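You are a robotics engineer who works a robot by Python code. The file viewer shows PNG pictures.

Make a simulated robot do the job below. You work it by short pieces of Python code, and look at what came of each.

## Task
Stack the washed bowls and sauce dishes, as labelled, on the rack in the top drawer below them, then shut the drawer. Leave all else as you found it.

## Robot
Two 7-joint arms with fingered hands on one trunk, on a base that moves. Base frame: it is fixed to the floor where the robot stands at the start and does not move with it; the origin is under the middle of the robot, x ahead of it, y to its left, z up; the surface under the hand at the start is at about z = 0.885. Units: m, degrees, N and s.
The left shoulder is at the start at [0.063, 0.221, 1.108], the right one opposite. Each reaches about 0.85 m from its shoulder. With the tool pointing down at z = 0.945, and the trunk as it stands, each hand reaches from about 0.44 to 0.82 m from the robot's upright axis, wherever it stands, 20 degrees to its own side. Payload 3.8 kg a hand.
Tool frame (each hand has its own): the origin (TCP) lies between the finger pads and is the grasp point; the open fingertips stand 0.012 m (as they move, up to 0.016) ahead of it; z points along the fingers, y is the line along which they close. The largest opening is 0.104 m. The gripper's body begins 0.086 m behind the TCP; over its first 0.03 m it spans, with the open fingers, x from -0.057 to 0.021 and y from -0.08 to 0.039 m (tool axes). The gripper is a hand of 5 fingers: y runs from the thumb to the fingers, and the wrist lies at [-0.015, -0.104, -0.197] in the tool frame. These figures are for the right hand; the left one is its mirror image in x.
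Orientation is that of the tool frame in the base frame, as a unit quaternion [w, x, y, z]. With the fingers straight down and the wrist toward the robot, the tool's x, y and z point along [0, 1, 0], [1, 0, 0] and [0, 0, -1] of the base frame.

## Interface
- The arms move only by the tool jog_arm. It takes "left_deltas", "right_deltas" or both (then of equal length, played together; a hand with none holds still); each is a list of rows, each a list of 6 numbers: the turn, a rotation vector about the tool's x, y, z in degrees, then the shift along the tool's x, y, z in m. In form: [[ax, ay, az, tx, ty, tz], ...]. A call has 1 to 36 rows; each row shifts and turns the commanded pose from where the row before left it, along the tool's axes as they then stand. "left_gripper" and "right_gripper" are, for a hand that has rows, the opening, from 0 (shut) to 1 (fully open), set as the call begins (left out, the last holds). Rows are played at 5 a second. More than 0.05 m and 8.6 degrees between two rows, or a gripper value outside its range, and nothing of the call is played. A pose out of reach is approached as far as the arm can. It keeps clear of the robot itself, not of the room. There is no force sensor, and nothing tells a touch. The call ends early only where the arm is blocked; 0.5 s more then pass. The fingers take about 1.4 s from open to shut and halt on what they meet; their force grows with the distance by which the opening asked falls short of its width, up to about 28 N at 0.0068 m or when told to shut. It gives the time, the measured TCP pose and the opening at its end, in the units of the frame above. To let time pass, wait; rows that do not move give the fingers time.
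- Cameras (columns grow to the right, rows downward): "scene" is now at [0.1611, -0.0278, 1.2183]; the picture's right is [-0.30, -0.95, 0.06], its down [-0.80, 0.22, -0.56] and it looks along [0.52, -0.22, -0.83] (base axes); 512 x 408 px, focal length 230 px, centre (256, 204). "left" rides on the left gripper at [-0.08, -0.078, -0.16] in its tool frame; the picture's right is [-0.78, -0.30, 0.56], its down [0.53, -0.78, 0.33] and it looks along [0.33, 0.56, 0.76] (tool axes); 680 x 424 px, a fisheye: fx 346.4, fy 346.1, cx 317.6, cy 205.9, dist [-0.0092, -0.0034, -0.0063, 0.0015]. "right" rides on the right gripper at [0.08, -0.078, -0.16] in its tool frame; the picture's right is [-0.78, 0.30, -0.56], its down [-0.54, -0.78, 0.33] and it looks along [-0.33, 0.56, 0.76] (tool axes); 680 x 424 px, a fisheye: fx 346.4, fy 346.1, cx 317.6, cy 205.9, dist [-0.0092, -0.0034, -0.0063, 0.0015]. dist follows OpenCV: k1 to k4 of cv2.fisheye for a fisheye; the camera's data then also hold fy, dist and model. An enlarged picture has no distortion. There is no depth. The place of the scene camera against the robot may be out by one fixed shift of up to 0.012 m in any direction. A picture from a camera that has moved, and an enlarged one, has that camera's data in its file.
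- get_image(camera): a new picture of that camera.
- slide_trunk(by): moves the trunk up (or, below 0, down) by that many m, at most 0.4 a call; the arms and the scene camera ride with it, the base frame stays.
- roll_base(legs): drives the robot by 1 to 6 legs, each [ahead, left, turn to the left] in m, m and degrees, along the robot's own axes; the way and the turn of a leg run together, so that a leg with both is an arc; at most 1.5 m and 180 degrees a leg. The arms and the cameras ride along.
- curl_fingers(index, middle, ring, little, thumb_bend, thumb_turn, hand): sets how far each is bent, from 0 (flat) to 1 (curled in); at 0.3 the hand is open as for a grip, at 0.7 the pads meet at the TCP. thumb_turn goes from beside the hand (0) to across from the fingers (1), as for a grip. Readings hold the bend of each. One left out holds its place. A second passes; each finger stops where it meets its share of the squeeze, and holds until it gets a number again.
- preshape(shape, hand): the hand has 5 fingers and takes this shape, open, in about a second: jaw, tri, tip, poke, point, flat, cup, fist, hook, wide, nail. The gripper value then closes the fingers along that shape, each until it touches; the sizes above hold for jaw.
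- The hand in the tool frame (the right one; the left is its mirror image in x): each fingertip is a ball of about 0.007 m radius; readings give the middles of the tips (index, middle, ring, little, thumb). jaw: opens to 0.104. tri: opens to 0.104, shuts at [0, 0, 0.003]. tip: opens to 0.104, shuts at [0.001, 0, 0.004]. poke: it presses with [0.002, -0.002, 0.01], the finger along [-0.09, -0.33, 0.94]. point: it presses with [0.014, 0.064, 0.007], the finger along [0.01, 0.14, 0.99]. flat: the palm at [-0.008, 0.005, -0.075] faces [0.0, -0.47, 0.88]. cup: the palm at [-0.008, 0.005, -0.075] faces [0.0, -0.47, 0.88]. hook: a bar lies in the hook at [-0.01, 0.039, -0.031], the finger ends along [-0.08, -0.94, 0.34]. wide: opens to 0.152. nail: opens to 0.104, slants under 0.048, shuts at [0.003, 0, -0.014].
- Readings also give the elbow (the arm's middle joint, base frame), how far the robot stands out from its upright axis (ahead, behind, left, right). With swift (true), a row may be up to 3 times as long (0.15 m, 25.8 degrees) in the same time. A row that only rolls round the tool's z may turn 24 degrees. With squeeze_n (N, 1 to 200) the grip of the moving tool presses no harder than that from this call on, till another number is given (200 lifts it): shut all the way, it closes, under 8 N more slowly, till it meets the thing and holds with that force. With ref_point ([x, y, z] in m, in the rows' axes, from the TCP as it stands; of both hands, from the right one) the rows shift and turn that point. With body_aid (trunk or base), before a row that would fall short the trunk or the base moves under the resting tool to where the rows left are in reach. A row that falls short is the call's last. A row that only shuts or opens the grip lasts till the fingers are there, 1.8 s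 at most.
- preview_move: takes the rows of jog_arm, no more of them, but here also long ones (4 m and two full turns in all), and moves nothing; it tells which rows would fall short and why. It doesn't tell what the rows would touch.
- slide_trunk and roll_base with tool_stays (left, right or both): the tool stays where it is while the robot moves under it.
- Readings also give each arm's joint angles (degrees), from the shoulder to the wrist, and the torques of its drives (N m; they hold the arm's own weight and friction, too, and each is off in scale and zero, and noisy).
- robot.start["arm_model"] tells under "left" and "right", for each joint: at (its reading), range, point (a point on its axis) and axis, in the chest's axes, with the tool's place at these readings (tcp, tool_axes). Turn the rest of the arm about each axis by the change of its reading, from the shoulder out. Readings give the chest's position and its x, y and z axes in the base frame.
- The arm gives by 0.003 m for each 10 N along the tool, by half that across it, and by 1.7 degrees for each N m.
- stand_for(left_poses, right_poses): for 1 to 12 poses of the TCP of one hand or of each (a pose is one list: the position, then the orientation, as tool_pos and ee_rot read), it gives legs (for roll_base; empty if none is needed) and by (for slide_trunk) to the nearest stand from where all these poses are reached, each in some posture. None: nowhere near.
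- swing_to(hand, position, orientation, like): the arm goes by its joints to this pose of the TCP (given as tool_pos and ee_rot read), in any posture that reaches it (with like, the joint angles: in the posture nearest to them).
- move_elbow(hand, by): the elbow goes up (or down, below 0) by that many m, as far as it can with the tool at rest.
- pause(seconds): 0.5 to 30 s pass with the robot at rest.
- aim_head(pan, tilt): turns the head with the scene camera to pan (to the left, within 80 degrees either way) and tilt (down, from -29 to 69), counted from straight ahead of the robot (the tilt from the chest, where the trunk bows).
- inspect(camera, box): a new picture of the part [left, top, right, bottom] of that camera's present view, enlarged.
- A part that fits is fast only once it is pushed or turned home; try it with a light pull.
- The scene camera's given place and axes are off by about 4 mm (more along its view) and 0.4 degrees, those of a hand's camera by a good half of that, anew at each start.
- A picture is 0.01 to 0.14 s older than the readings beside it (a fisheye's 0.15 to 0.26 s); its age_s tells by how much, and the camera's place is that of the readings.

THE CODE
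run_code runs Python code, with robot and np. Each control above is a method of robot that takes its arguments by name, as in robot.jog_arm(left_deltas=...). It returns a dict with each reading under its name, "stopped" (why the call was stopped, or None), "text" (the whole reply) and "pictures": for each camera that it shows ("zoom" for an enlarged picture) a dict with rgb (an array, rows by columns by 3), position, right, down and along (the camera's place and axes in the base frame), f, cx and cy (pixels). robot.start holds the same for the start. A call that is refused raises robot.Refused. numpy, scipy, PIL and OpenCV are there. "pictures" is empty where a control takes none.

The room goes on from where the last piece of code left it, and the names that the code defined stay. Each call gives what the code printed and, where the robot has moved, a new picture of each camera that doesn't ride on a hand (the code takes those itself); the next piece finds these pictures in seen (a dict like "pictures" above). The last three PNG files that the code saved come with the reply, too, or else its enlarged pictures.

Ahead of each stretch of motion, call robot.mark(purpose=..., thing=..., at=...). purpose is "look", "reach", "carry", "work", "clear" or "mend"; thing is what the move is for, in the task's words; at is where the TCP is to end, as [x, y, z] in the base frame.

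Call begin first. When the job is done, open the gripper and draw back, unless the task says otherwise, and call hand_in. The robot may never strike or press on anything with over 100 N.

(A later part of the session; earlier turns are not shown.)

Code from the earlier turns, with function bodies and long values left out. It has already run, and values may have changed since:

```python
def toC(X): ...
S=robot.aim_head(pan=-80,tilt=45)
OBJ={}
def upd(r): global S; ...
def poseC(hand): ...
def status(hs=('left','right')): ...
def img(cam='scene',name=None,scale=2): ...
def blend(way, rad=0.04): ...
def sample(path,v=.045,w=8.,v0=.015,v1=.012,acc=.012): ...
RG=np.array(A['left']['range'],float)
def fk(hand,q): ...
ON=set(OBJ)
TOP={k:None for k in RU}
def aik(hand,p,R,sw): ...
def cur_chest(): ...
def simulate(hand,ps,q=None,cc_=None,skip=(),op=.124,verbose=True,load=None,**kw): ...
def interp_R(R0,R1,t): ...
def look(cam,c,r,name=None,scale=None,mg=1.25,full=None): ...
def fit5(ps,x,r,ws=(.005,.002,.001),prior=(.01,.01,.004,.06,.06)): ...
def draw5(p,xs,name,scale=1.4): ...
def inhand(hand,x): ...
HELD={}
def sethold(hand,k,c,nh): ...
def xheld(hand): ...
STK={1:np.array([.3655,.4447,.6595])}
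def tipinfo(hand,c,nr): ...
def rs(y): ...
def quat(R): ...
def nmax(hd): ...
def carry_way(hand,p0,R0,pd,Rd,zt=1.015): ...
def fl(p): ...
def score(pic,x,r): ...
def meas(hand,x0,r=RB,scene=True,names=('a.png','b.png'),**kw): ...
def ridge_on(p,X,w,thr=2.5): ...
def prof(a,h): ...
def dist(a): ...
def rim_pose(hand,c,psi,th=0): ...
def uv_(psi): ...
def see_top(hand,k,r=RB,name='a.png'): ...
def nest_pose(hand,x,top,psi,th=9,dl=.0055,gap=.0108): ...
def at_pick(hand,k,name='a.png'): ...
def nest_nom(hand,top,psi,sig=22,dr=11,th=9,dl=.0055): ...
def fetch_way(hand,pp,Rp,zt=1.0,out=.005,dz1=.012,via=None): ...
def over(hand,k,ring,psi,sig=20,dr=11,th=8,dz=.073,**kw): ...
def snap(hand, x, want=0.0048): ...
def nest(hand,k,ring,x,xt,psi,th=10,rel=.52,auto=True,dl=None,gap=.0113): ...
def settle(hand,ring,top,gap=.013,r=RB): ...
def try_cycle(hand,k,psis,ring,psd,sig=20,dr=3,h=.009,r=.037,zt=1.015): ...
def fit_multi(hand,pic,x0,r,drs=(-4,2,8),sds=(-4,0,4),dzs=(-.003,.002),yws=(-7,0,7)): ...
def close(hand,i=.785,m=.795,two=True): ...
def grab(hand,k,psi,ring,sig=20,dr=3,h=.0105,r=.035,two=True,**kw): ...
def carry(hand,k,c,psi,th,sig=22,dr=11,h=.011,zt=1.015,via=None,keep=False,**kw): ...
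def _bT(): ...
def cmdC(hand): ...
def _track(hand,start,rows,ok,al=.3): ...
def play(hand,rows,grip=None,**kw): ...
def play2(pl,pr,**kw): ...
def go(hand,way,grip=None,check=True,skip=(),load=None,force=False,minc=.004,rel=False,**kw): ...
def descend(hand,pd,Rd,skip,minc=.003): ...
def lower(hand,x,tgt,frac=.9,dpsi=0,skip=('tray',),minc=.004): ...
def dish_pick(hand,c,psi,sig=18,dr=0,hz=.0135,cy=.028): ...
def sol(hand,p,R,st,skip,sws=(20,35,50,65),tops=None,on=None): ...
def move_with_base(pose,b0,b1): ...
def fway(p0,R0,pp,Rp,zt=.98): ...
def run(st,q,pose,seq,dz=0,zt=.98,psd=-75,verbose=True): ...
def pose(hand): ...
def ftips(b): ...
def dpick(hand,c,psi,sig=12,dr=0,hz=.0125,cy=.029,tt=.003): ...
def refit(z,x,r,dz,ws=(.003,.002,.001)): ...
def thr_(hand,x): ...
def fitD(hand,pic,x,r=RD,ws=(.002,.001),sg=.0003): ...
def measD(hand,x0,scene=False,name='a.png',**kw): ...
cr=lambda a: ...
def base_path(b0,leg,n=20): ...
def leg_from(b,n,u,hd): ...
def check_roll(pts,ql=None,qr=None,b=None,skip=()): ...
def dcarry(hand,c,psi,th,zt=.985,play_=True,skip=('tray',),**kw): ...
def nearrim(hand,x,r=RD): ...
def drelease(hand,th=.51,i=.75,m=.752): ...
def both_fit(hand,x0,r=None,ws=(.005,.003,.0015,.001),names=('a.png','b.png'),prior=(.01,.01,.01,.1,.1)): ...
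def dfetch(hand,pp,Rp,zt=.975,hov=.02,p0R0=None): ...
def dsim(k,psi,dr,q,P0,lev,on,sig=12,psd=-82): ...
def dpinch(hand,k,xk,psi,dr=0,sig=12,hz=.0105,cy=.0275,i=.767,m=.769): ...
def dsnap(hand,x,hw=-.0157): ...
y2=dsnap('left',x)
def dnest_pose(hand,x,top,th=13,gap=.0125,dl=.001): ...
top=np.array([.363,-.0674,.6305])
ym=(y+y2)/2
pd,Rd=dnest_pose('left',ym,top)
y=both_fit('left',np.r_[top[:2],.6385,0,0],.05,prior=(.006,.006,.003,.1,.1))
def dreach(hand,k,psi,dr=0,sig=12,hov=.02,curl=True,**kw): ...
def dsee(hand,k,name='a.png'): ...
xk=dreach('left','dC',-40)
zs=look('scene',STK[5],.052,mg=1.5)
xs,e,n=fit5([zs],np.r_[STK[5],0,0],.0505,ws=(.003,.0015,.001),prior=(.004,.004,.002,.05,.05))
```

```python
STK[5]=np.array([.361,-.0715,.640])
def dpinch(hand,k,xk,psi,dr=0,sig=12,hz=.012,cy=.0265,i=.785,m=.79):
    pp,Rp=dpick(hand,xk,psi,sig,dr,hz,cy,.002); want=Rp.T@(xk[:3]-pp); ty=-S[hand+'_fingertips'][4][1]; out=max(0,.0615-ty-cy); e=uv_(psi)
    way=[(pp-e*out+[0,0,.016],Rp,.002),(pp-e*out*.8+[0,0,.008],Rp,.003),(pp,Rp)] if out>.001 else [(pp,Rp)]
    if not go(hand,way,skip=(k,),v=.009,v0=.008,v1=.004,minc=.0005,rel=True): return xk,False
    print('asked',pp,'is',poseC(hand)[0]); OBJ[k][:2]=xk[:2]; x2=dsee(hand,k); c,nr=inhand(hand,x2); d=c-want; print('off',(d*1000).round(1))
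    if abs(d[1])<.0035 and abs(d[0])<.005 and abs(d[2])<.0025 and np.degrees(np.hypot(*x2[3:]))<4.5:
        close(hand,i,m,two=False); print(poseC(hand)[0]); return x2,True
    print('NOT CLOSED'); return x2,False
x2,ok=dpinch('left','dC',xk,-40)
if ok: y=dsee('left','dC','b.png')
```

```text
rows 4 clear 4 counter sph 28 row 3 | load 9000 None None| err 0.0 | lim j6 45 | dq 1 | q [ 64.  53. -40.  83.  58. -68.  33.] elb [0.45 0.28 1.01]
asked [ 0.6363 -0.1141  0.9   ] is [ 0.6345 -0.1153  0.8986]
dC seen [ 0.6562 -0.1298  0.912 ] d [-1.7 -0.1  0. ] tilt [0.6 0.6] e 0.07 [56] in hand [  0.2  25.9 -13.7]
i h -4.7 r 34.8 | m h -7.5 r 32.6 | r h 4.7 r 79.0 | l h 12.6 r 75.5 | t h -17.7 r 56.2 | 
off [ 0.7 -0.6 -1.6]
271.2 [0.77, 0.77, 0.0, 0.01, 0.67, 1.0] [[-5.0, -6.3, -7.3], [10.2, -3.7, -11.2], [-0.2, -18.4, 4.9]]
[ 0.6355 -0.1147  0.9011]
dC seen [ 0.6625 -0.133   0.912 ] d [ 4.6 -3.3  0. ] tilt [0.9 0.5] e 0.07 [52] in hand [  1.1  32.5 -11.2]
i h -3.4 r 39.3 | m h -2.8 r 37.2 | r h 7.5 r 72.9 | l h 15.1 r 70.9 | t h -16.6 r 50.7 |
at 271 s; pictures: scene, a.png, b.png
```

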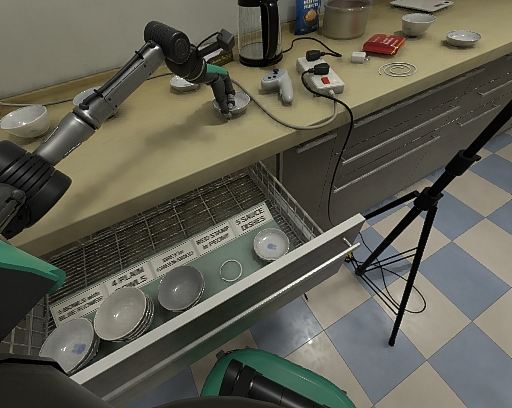

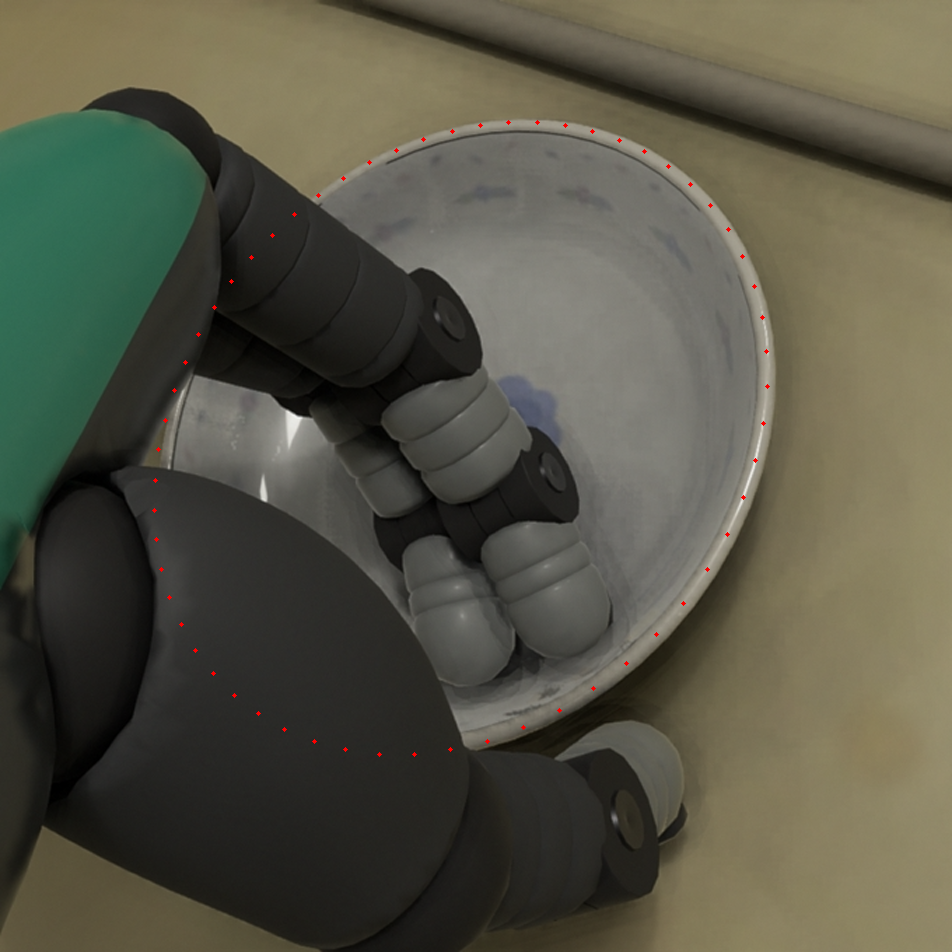

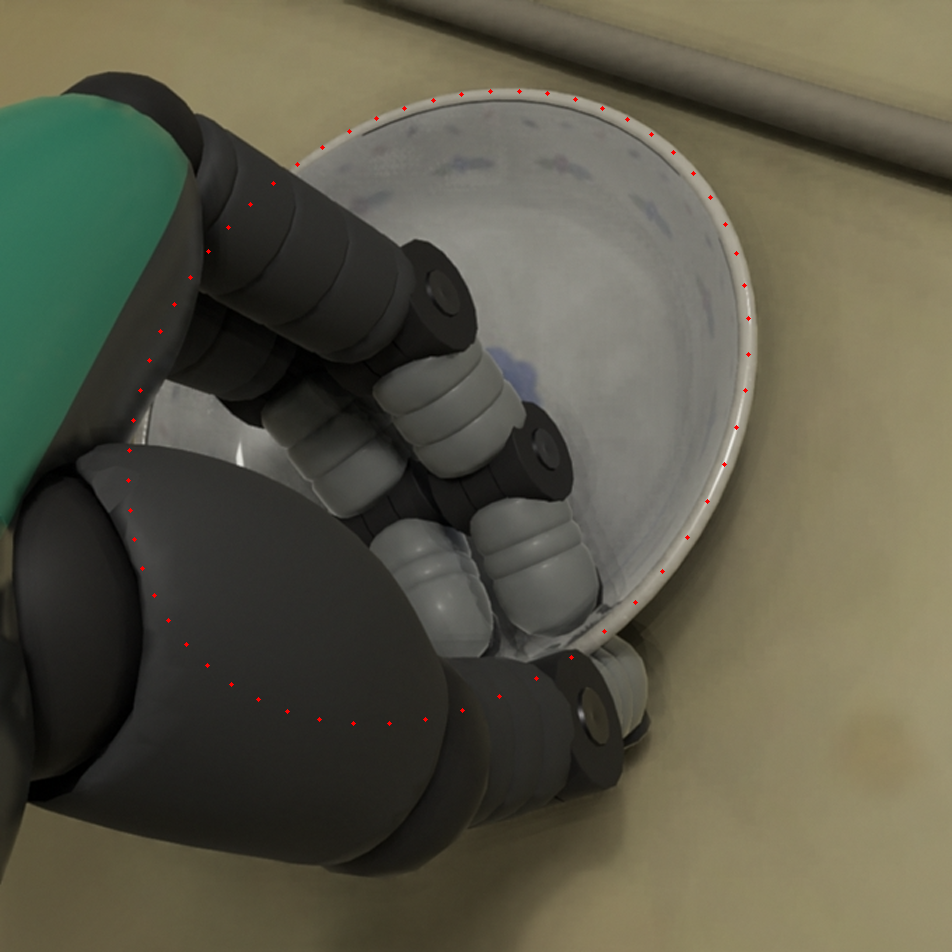

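```python
def dover(hand,k,psi=-82,th=13,zt=.975,c=(.005,.032,.001),nh=(-.22,.27,-.937)):
    sethold(hand,k,c,nh); ON.discard(k); robot.mark(purpose='carry',thing='sauce dish',at=fl(STK[5]+[-.012,.033,.019]))
    if not dcarry(hand,STK[5]+[0,0,.05],psi,th,zt=zt): return None,None
    status([hand]); print(S[hand+'_bend'],np.round(np.array(S[hand+'_fingertips'])[[0,1,4]]*1000,1).tolist())
    x=meas(hand,xheld(hand),r=.0498,drs=(-5,7),sds=(-5,5)); xt=see_top(hand,5,r=.05,name='c.png'); return x,xt
x,xt=dover('left','dC'); y2=dsnap('left',x)
```

```text
rows 19 clear 26 sideR sph 35 row 17 | load 16 s5 18| err 0.1 | lim j4 8 | dq 8 | q [ 24.  66. -48. 117.  56. -33.  16.] elb [0.4  0.39 0.98]
   track left [ 2.4 -3.8 -0.3] [ 0.11 -0.21  0.08]
t 275.4 base [ -0.0385   0.1769 -50.7589] chest [-0.0248  0.158   1.115 ] stopped None
left [ 0.3544 -0.0441  0.6903] y [ 0.14 -0.99  0.05] z [-0.22 -0.08 -0.97] open 0.0024 q [25.5, 65.7, -48.5, 116.8, 55.6, -33.6, 16.7] elb [0.405 0.388 0.977]
[0.77, 0.79, 0.0, 0.01, 0.68, 1.0] [[-5.6, -6.6, -6.2], [10.6, -6.2, -14.1], [1.6, -18.4, 4.9]]
droop 2.8 side 2.3 score 44 rim [ 0.3609 -0.0769  0.698 ] tilt [2.5 2.7] in hand [ 0.4 33.7 -6.4] [-0.184  0.095 -0.978] e 0.04 [46]
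i h -2.9 r 40.6 | m h 1.9 r 41.8 | r h 17.5 r 71.5 | l h 24.2 r 70.2 | t h -16.2 r 50.8 | 
  scene droop 2.9 side 2.1 rim [ 0.3599 -0.0766  0.6987] tilt [2.6 2.5] in hand [-0.7 33.2 -6.9] [-0.187  0.096 -0.978] e 0.09 [56]
top of 5 [ 0.3612 -0.0725  0.6368] was [ 0.361  -0.0715  0.64  ] e 0.15 [40]
snap 0.7 [ 0.361  -0.0773  0.6974] i h -2.4 r 41.0 | m h 2.4 r 42.2 | r h 18.0 r 71.0 | l h 24.7 r 69.8 | t h -15.7 r 51.2 |
at 275 s; pictures: scene, a.png, b.png, c.png
```

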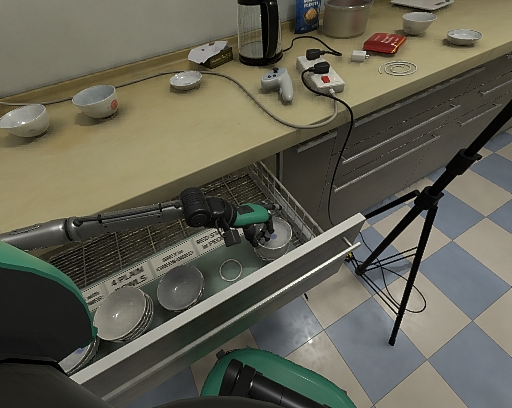

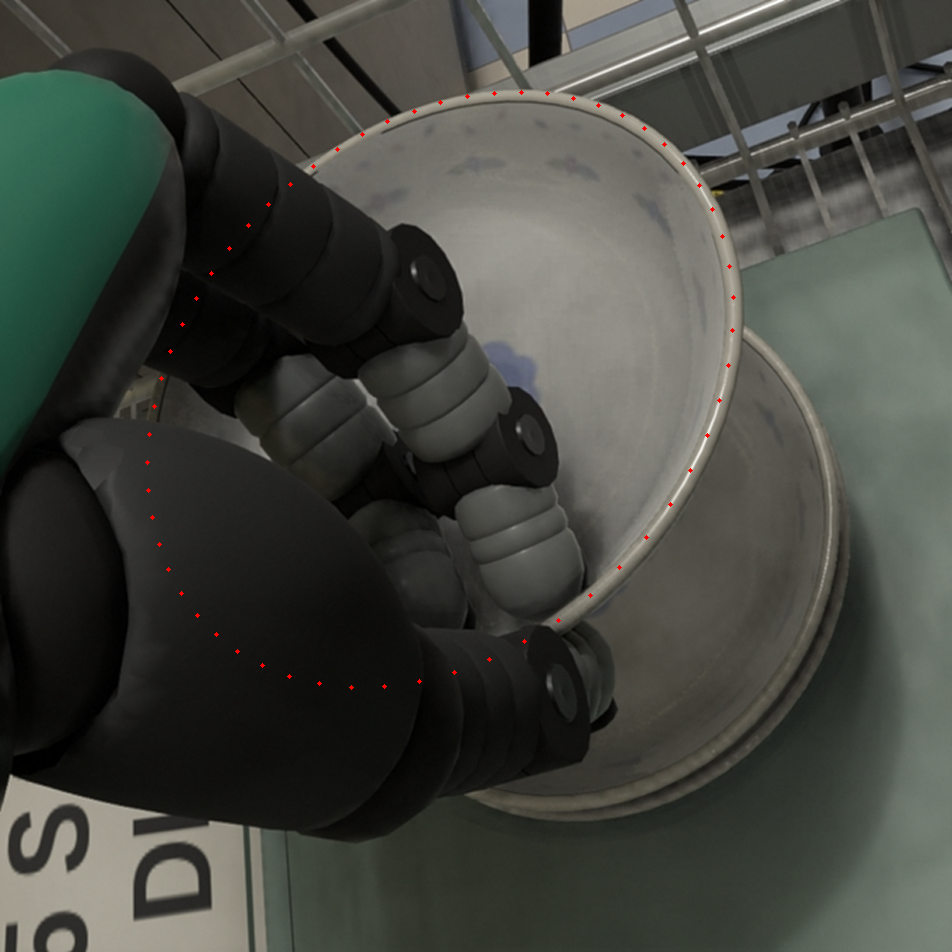

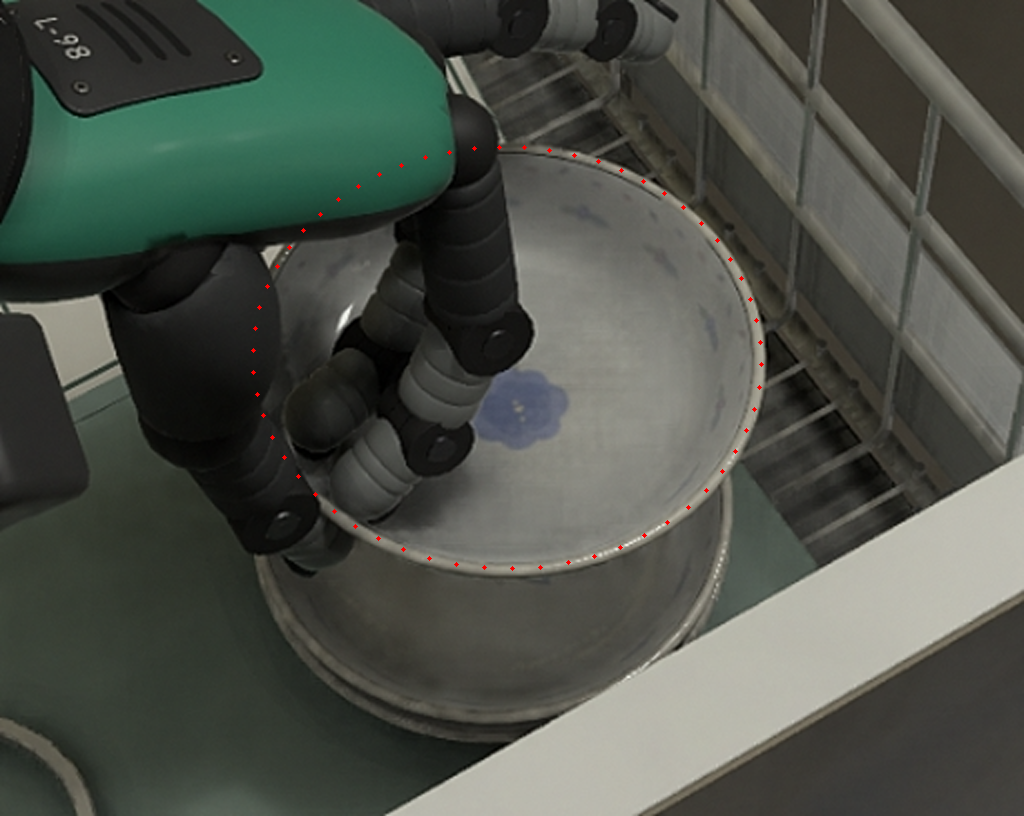

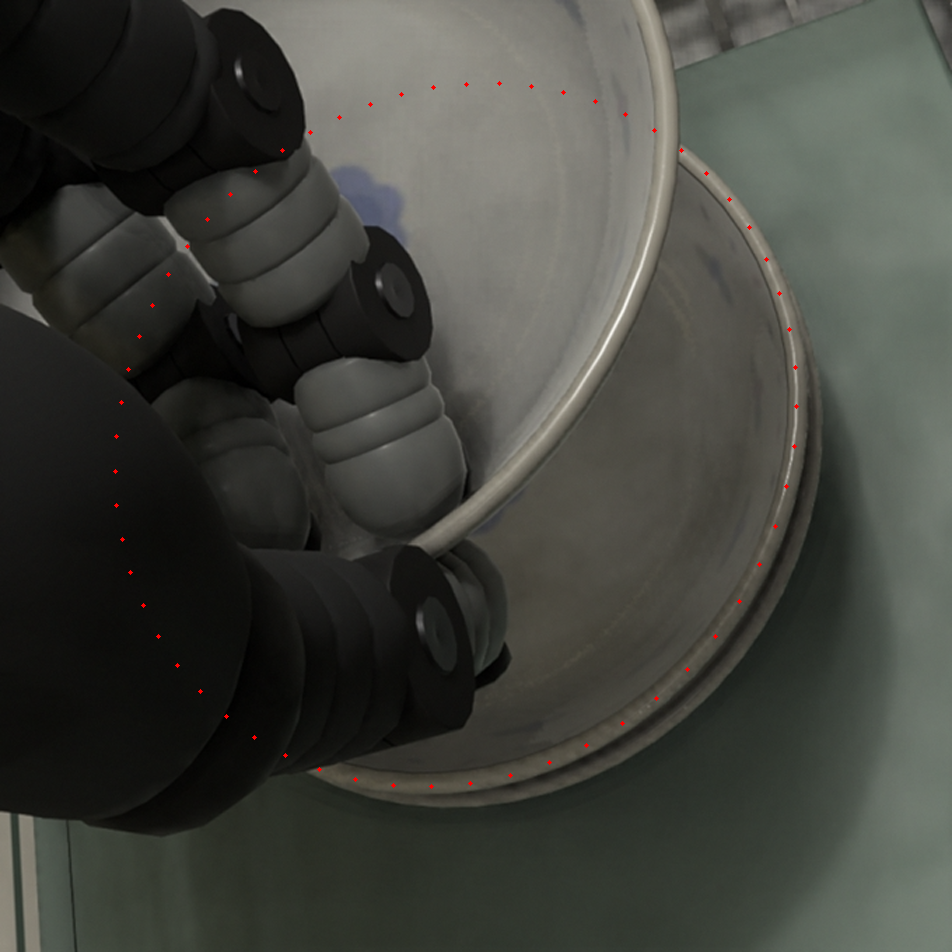

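```python
def descend2(hand,pd,Rd,skip,minc=.002):
    p0,R0=cmdC(hand); hh=p0[2]-pd[2]
    ok=go(hand,[(pd+[0,0,min(.02,hh*.5)],Rd,.012),(pd,Rd)],skip=skip,v=.016,v1=.004,v0=.012,minc=minc)
    print('asked',pd,'is',poseC(hand)[0],S[hand+'_bend']); return ok
def dnest(hand,k,x,top,th=12,dl=-.001,gap=.0125):
    pd,Rd=dnest_pose(hand,x,top,th,gap,dl); sethold(hand,k,*inhand(hand,x))
    if not descend2(hand,pd,Rd,('s5','tray')): return None
    e=poseC(hand)[0]-pd
    if np.linalg.norm(e[:2])<.003 and abs(e[2])<.002:
        drelease(hand,th=.5,i=.768,m=.768); return both_fit(hand,np.r_[top[:2],top[2]+.009,0,0],.05,prior=(.006,.006,.002,.1,.1))
    print('NOT RELEASED')
top=np.array([.361,-.0705,.6395]); y=dnest('left','dC',(x+y2)/2,top)
```

```text
turn 9.4 rim centre above top 17.5 far rim 7.1
  rows 4 clear 26 sideR sph 35 row 0 | load 9000 None None| err 0.2 | lim j4 27 | dq 6 | q [ 29.  60. -52. 111.  54. -44.  16.] elb [0.4  0.37 0.96]
asked [ 0.3546 -0.0357  0.655 ] is [ 0.3531 -0.036   0.6556] [0.77, 0.79, 0.0, 0.01, 0.68, 1.0]
277.8 [0.76, 0.76, 0.0, 0.01, 0.49, 1.0] [[-5.0, -6.0, -6.0], [10.0, -5.0, -8.0], [0.0, -35.0, 3.0]] [ 0.3531 -0.0361  0.6559]
hand droop 1.3 side 0.9 rim [ 0.3619 -0.0692  0.6526] tilt [1.2 1.1] in hand [ 4.  34.1 -1.5] [-0.175 -0.094 -0.98 ] e 0.08 [52]
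scene droop 0.6 side 0.3 rim [ 0.3601 -0.0713  0.6517] tilt [0.6 0.4] in hand [ 2.1 36.  -0.4] [-0.185 -0.106 -0.977] e 0.05 [55]
both droop -0.7 side 0.1 rim [ 0.3627 -0.0732  0.6453] tilt [-0.8 -0. ] in hand [ 5.5 39.   5.1] [-0.188 -0.13  -0.973] e 0.09 [41, 54]
i h 19.2 r 43.7 | m h 17.9 r 42.5 | r h 15.9 r 68.9 | l h 27.1 r 68.4 | t h 12.7 r 73.0 |
at 278 s; pictures: scene, a.png, b.png
```

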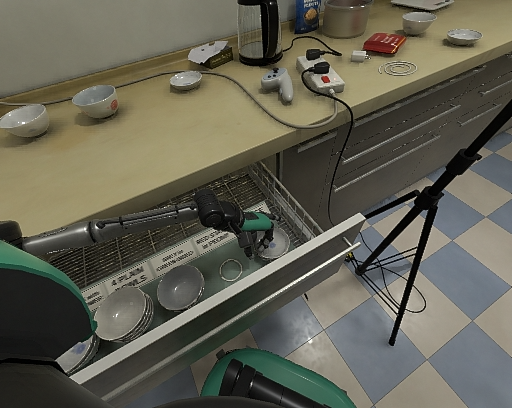

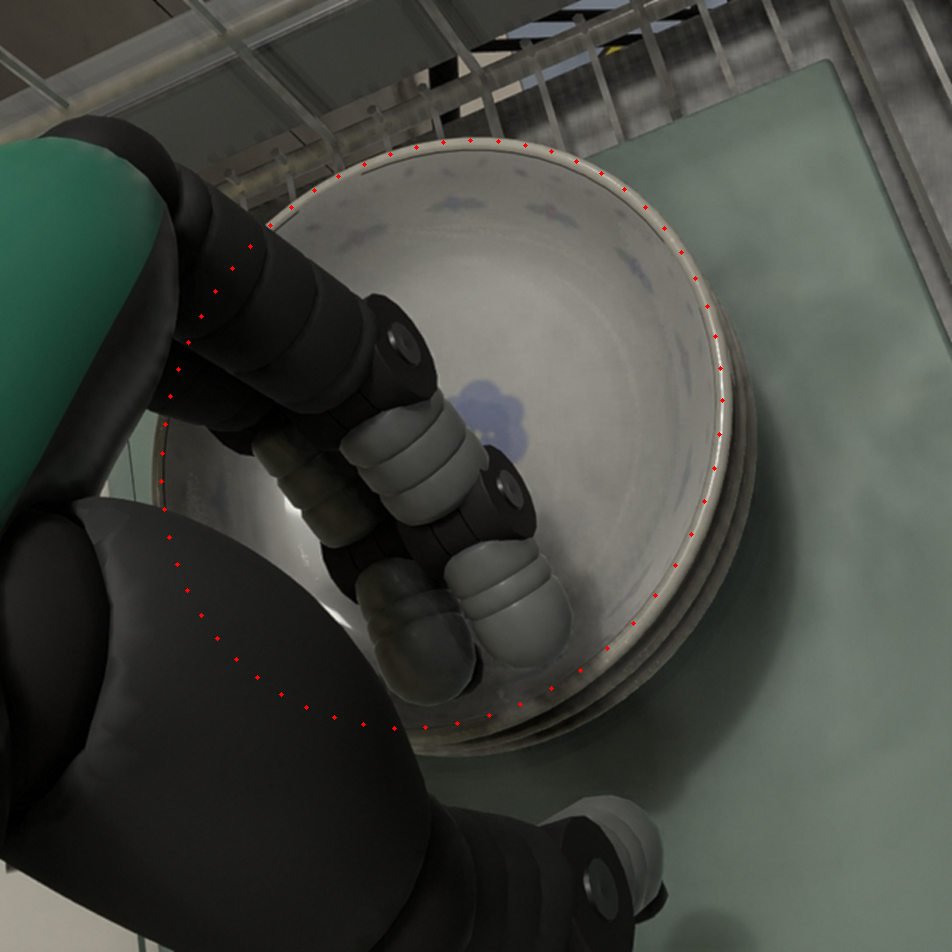

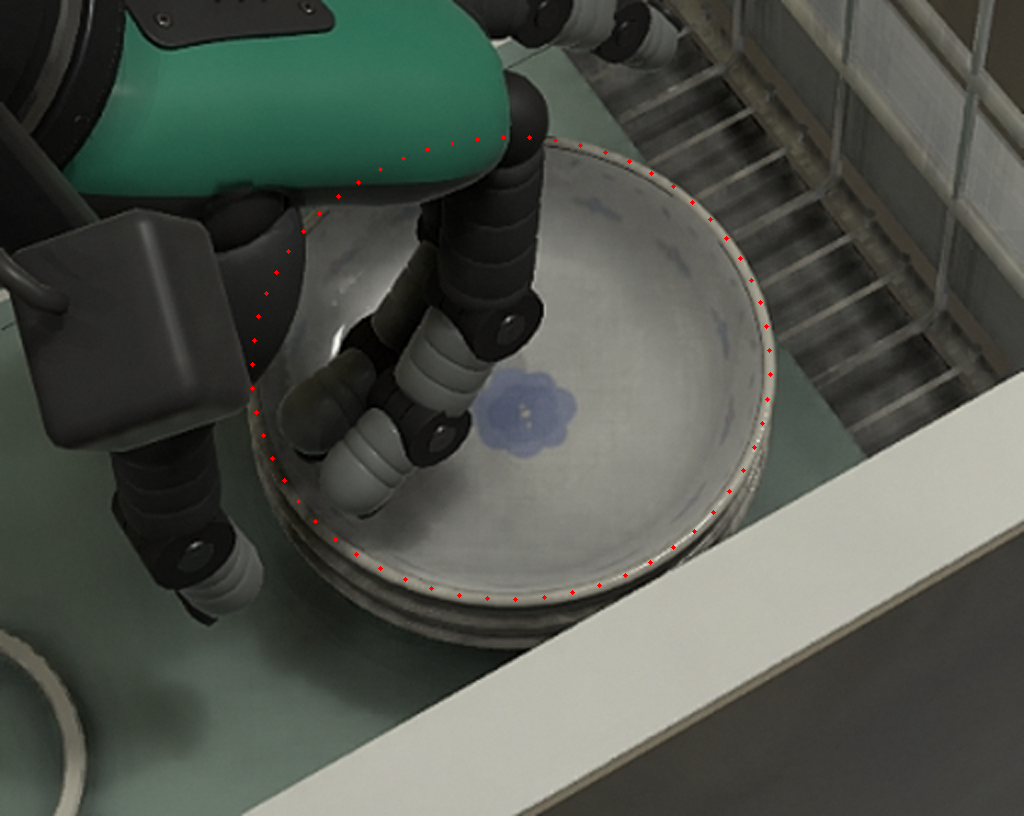

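```python
STK[5]=np.array([.3615,-.0712,.6485]); TOP[5]=.649
cp,cR=cur_chest(); print(cp+cR@fk('left',np.array(S['left_joint angles']))[2][1])
for sig in (12,17):
  for dr in (0,3,6):
    s=''
    for psi in (-40,-30,-20,-10,0,10):
        pp,Rp=dpick('left',OBJ['dB'],psi,sig,dr,.011,.0265,.002); qs=aik('left',cR.T@(pp-cp),cR.T@Rp,50)
        s+=' %d:%s'%(psi,round(qs[0][3]) if len(qs) else '-')
    print(sig,dr,s)
print(RG)
```

```text
[0.171  0.2678 1.1078]
12 0  -40:- -30:- -20:- -10:- 0:- 10:-
12 3  -40:- -30:- -20:- -10:- 0:- 10:-
12 6  -40:- -30:- -20:- -10:16 0:- 10:-
17 0  -40:- -30:- -20:- -10:- 0:- 10:-
17 3  -40:- -30:- -20:- -10:- 0:- 10:-
17 6  -40:- -30:- -20:- -10:24 0:27 10:18
[[ -66.  170.]
 [ -23.  147.]
 [-147.  147.]
 [   2.  144.]
 [-164.  164.]
 [-115.  115.]
 [-172.  172.]]
at 278 s; pictures: none, as the robot has not moved
```

```python
q,P0,on=dsim('dB',-3,7.5,None,cmdC('left'),2,set(ON),sig=16)
pp,Rp=dpick('left',OBJ['dB'],-3,16,7.5,.012,.0275,.002)
ps=sample(blend([cmdC('left')]+dfetch('left',pp,Rp)),v1=.008,v0=.01); Q=simulate('left',ps,skip=('dB','tray','s5'))[4]; print(Q[-8:].round())
```

```text
dB -3 fetch  rows 22 clear 2 counter sph 28 row 21 | load 9000 None None| err 0.2 | lim j4 11 | dq 15 | q [ 82.  37. -40.  34.  32. -53.  47.] elb [0.45 0.18 1.05]
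      carry  rows 22 clear 26 counter sph 11 row 19 | load 40 counter 0| err 0.1 | lim j4 7 | dq 16 | q [ 22.  65. -48. 112.  62. -26.  10.] elb [0.4  0.39 0.97]
  rows 22 clear 20 counter sph 28 row 21 | load 9000 None None| err 0.1 | lim j4 11 | dq 16 | q [ 85.  36. -40.  32.  32. -55.  46.] elb [0.45 0.18 1.06]
[[ 65.  61. -34.  89.  54. -74.  43.]
 [ 70.  56. -35.  79.  48. -73.  44.]
 [ 75.  51. -37.  68.  43. -71.  44.]
 [ 81.  45. -38.  53.  37. -67.  45.]
 [ 87.  38. -40.  38.  33. -61.  44.]
 [ 87.  36. -40.  32.  32. -57.  45.]
 [ 86.  36. -40.  32.  32. -55.  45.]
 [ 85.  36. -40.  32.  32. -55.  46.]]
at 278 s; pictures: none, as the robot has not moved
```

```python
xk=dreach('left','dB',-3,dr=7.5,sig=16,curl=False); img('left','b.png',1.4)
```

```text
rows 22 clear 20 counter sph 28 row 21 | load 9000 None None| err 0.1 | lim j4 11 | dq 16 | q [ 85.  36. -40.  32.  32. -55.  46.] elb [0.45 0.18 1.06]
   track left [-0.1  0.3  1.4] [-0.05  0.18 -0.08]
t 282.5 base [ -0.0385   0.1769 -50.7589] chest [-0.025   0.1582  1.1173] stopped None
left [ 0.8453 -0.0746  0.9214] y [ 0.99 -0.02  0.12] z [ 0.11 -0.28 -0.95] open 0.0148 q [84.9, 35.8, -39.5, 31.5, 31.5, -54.6, 45.0] elb [0.447 0.18  1.063]
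[0.76, 0.76, 0.0, 0.01, 0.49, 1.0] [[-5.2, -6.1, -6.5], [9.5, -5.0, -8.2], [0.2, -33.1, 2.8]]
dB seen [ 0.8724 -0.0726  0.912 ] d [-0.5  1.7  0. ] tilt [0.  0.9] e 0.09 [56] in hand [ 5.8 25.8 11.4]
i h 15.7 r 34.8 | m h 13.5 r 34.1 | r h 36.3 r 76.1 | l h 39.9 r 74.3 | t h 1.7 r 59.7 |
at 283 s; pictures: scene, a.png, b.png
```

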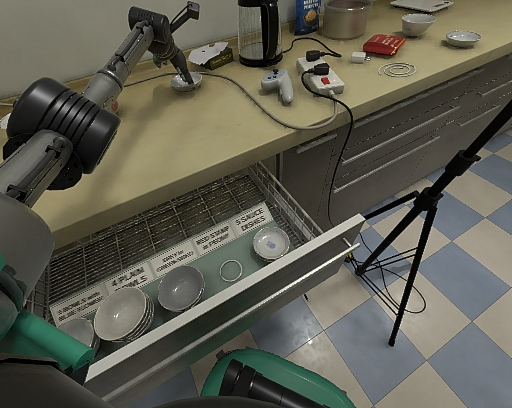

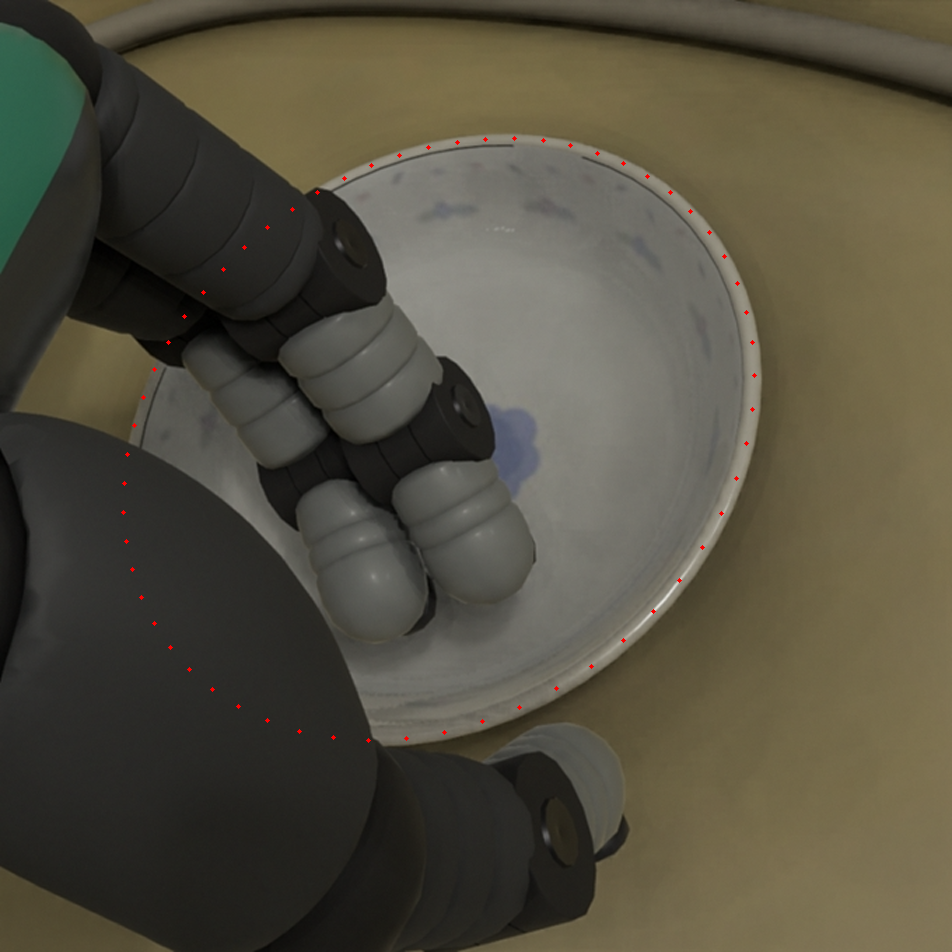

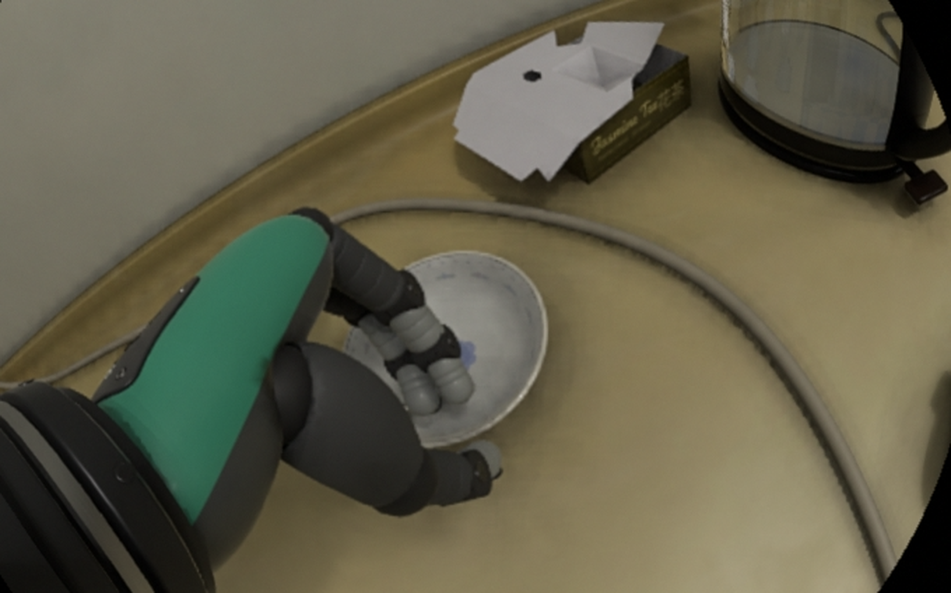

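```python
def dpinch(hand,k,xk,psi,dr=0,sig=12,hz=.013,cy=.0262,i=.785,m=.79):
    pp,Rp=dpick(hand,xk,psi,sig,dr,hz,cy,.002); want=Rp.T@(xk[:3]-pp); ty=-S[hand+'_fingertips'][4][1]; out=max(0,.061-ty-cy); e=uv_(psi)
    way=[(pp-e*out+[0,0,.016],Rp,.002),(pp-e*out*.8+[0,0,.008],Rp,.003),(pp,Rp)] if out>.001 else [(pp,Rp)]
    if not go(hand,way,skip=(k,),v=.009,v0=.008,v1=.004,minc=0.): return xk,False
    print('asked',pp,'is',poseC(hand)[0]); OBJ[k][:2]=xk[:2]; x2=dsee(hand,k); c,nr=inhand(hand,x2); d=c-want; print('off',(d*1000).round(1))
    if abs(d[1])<.0035 and abs(d[0])<.005 and -.003<d[2]<.002 and np.degrees(np.hypot(*x2[3:]))<4.5:
        close(hand,i,m,two=False); print(poseC(hand)[0]); return x2,True
    print('NOT CLOSED'); return x2,False
x2,ok=dpinch('left','dB',xk,-3,dr=7.5,sig=16,hz=.0112,cy=.026)
if ok: y=dsee('left','dB','b.png')
```

```text
rows 3 clear 1 counter sph 28 row 2 | load 9000 None None| err 0.1 | lim j4 29 | dq 2 | q [ 83.  36. -40.  31.  31. -52.  46.] elb [0.44 0.18 1.06]
asked [ 0.8463 -0.0733  0.9008] is [ 0.845  -0.074   0.9017]
dB seen [ 0.8705 -0.075   0.912 ] d [-1.9 -2.4  0. ] tilt [-0.6 -0.1] e 0.06 [54] in hand [-2.5 26.6 -6.7]
i h -3.4 r 32.6 | m h -5.6 r 33.4 | r h 15.8 r 79.3 | l h 20.0 r 77.8 | t h -17.0 r 58.1 | 
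off [-1.3 -0.6  1.1]
284.7 [0.77, 0.8, 0.0, 0.01, 0.67, 1.0] [[-4.4, -7.4, -8.2], [10.2, -10.4, -14.5], [0.5, -18.5, 5.6]]
[ 0.8451 -0.073   0.9024]
dB seen [ 0.8743 -0.0653  0.912 ] d [1.9 7.3 0. ] tilt [-0.9 -5.8] e 0.05 [47] in hand [ 6.2 30.1 -7.9]
i h 2.2 r 38.9 | m h 4.3 r 41.0 | r h 10.2 r 73.3 | l h 16.6 r 69.9 | t h -12.7 r 49.1 |
at 285 s; pictures: scene, a.png, b.png
```

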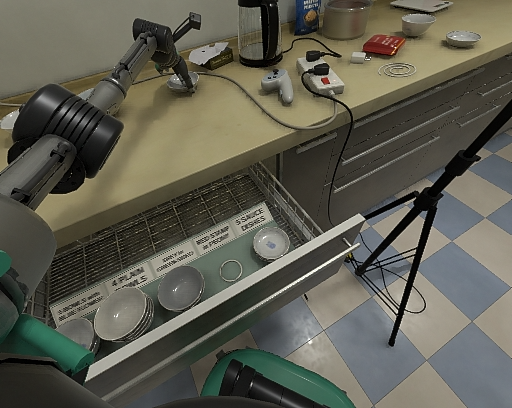

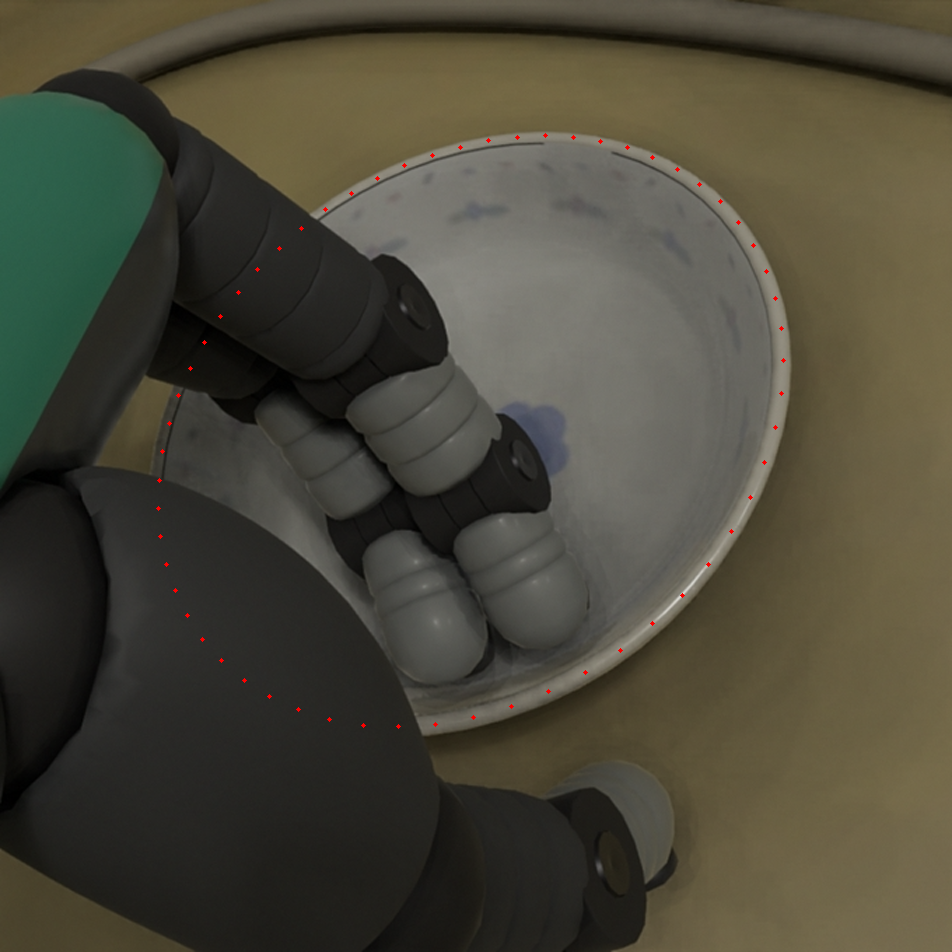

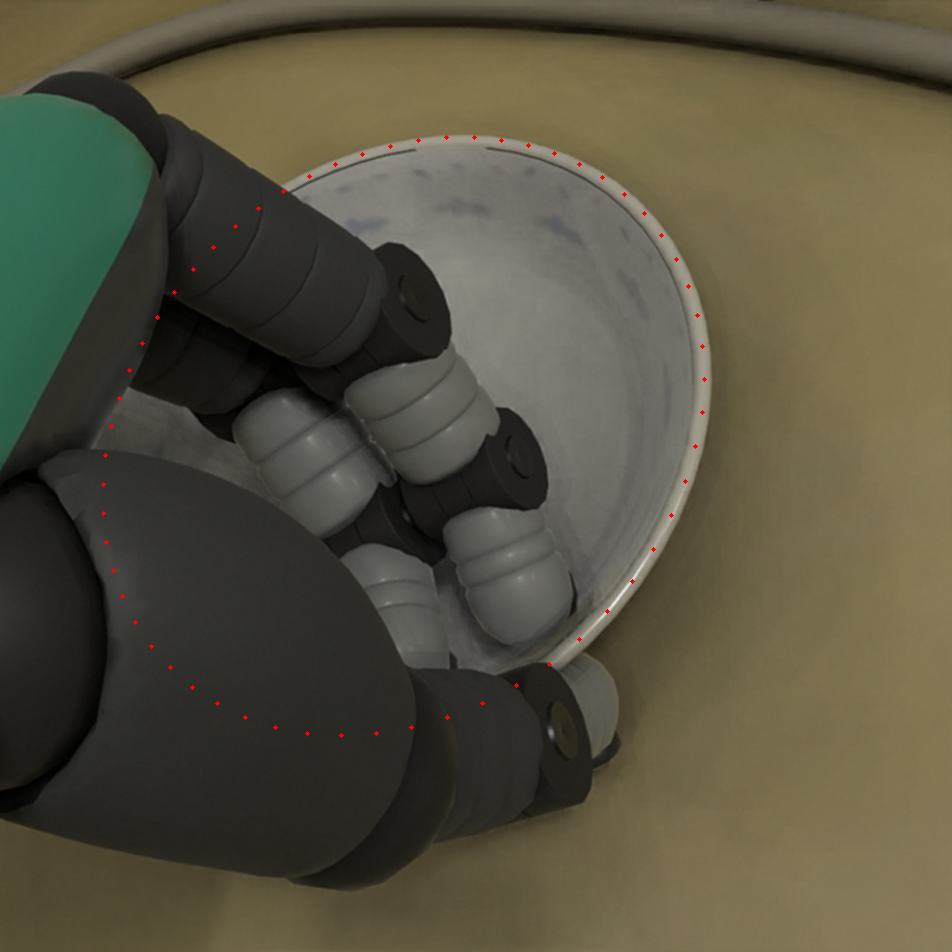

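```python
y[2]+=.002; sethold('left','dB',*inhand('left',y)); ON.discard('dB')
robot.mark(purpose='carry',thing='sauce dish',at=fl(STK[5]+[-.012,.033,.019]))
p,R=cmdC('left'); go('left',[(p+[-.004,0,.03],R)],skip=('dB','counter'),v=.012,v1=.006,v0=.008)
print(S['left_bend'],np.round(np.array(S['left_fingertips'])[[0,1,4]]*1000,1).tolist())
x=meas('left',xheld('left'),r=.0498,drs=(0,10,15),sds=(-4,4))
```

```text
rows 4 clear 103 tea sph 35 row 0 | load 9000 None None| err 0.0 | lim j4 29 | dq 1 | q [ 84.  37. -39.  35.  31. -57.  46.] elb [0.45 0.18 1.06]
[0.77, 0.77, 0.0, 0.01, 0.69, 1.0] [[-5.1, -6.1, -7.5], [10.4, -6.1, -11.1], [0.6, -17.0, 5.2]]
droop 6.9 side 10.6 score 39 rim [ 0.8763 -0.0668  0.9284] tilt [-10.5   7.1] in hand [ 6.3 34.4  3.6] [-0.09   0.239 -0.967] e 0.08 [44]
i h 2.1 r 43.4 | m h 4.2 r 43.0 | r h 39.5 r 62.1 | l h 44.9 r 59.5 | t h -13.3 r 50.0 | 
  scene droop 8.0 side 10.0 rim [ 0.8703 -0.0668  0.9318] tilt [-9.9  8.2] in hand [ 5.1 28.8 -0.4] [-0.098  0.257 -0.961] e 0.09 [59]
at 286 s; pictures: scene, a.png, b.png
```

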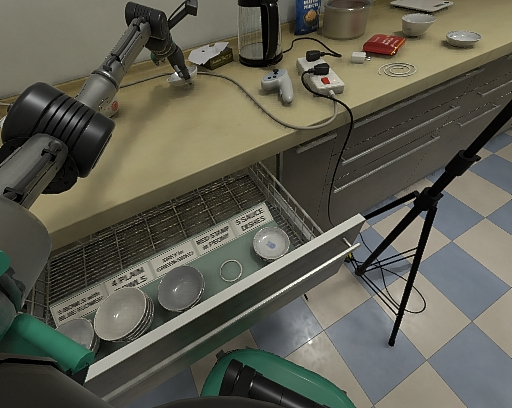

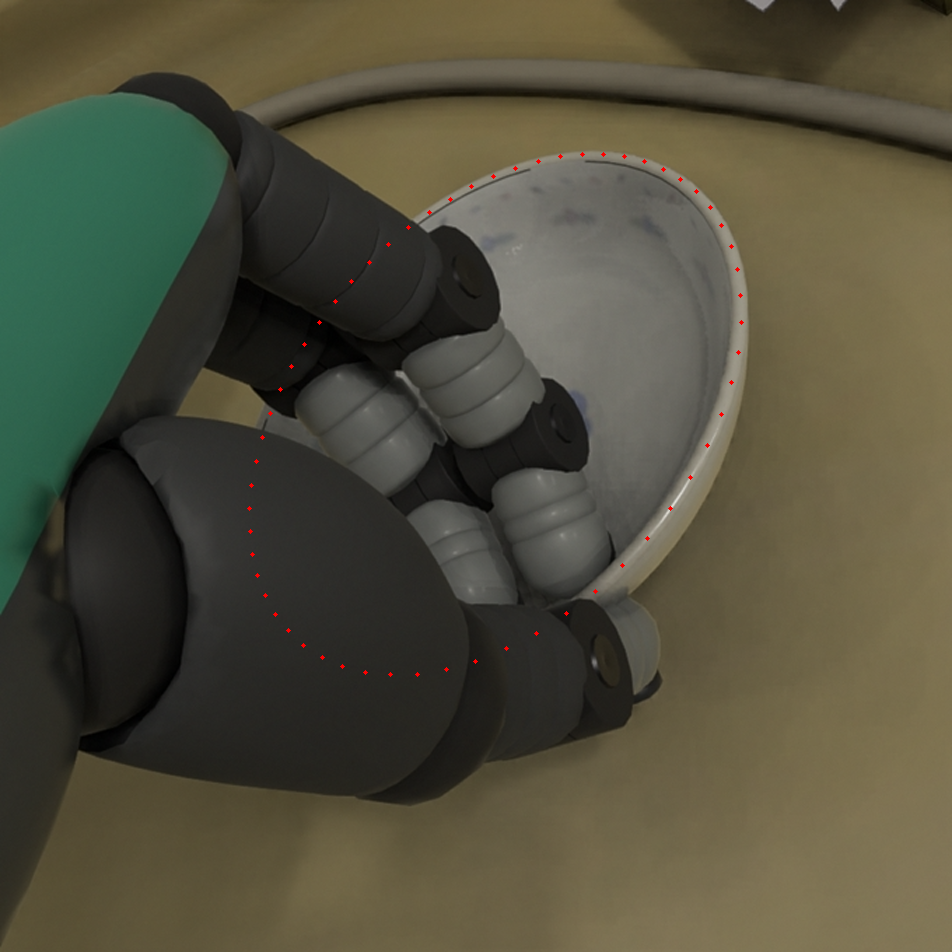

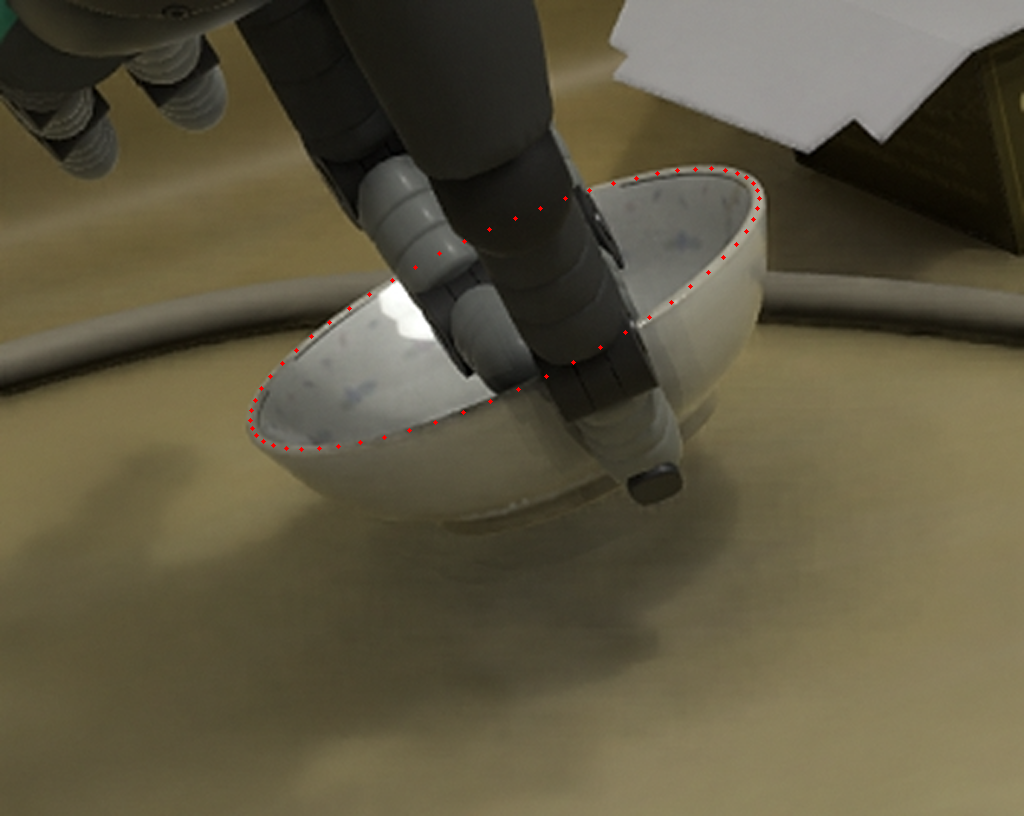

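```python
sethold('left','dB',(.006,.032,.001),(-.12,.245,-.962)); dcarry('left',STK[5]+[0,0,.05],-86,13,zt=.98,play_=False)
p0,R0=cmdC('left'); pd,Rd=rim_pose('left',STK[5]+[0,0,.05],-86,13)
way=[(np.r_[p0[:2]-[.02,0],.98],R0,.04),(np.r_[pd[:2],.98],interp_R(R0,Rd,.9),.085),(np.r_[pd[:2],.83],Rd,.02),(pd,Rd)]
if go('left',way,skip=('tray',),load=HELD['left']['load'],v=.034,v0=.008,acc=.008):
    status(['left']); print(S['left_bend'],np.round(np.array(S['left_fingertips'])[[0,1,4]]*1000,1).tolist())
    x=meas('left',xheld('left'),r=.0498,drs=(-5,7),sds=(-6,8)); xt=see_top('left',5,r=.05,name='c.png'); y2=dsnap('left',x)
```

```text
rows 23 clear 23 sideR sph 35 row 21 | load 15 s5 22| err 0.1 | lim j4 7 | dq 16 | q [ 24.  65. -46. 120.  51. -39.  15.] elb [0.4  0.39 0.98]
  rows 27 clear 23 sideR sph 35 row 26 | load 15 s5 26| err 0.1 | lim j4 6 | dq 12 | q [ 24.  65. -46. 120.  51. -39.  15.] elb [0.4  0.39 0.98]
   track left [-1.4 -2.9 -2.6] [0.01 0.04 0.08]
t 291.8 base [ -0.0385   0.1769 -50.7589] chest [-0.0246  0.1591  1.1122] stopped None
left [ 0.352  -0.0426  0.697 ] y [ 0.07 -1.    0.02] z [-0.12 -0.03 -0.99] open 0.0031 q [28.3, 66.2, -50.3, 119.9, 50.2, -38.3, 17.4] elb [0.411 0.389 0.98 ]
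[0.77, 0.77, 0.0, 0.01, 0.68, 1.0] [[-5.1, -6.1, -7.5], [10.4, -6.1, -11.1], [0.6, -17.0, 5.2]]
droop 13.3 side 3.1 score 41 rim [ 0.3586 -0.0728  0.6967] tilt [13.  4.] in hand [ 4.5 30.6  0.4] [-0.067  0.25  -0.966] e 0.08 [45]
i h -0.9 r 38.7 | m h 1.5 r 38.9 | r h 38.6 r 66.0 | l h 44.1 r 62.2 | t h -16.3 r 45.2 | 
  scene droop 13.0 side 2.5 rim [ 0.3581 -0.0746  0.6974] tilt [12.8  3.5] in hand [ 3.8 32.4 -0.2] [-0.077  0.245 -0.966] e 0.08 [52]
top of 5 [ 0.3619 -0.0706  0.6484] was [ 0.3615 -0.0712  0.6485] e 0.29 [38]
snap 0.9 [ 0.3589 -0.0732  0.696 ] i h -0.3 r 39.4 | m h 2.1 r 39.4 | r h 39.1 r 65.3 | l h 44.7 r 61.6 | t h -15.7 r 45.8 |
at 292 s; pictures: scene, a.png, b.png, c.png
```

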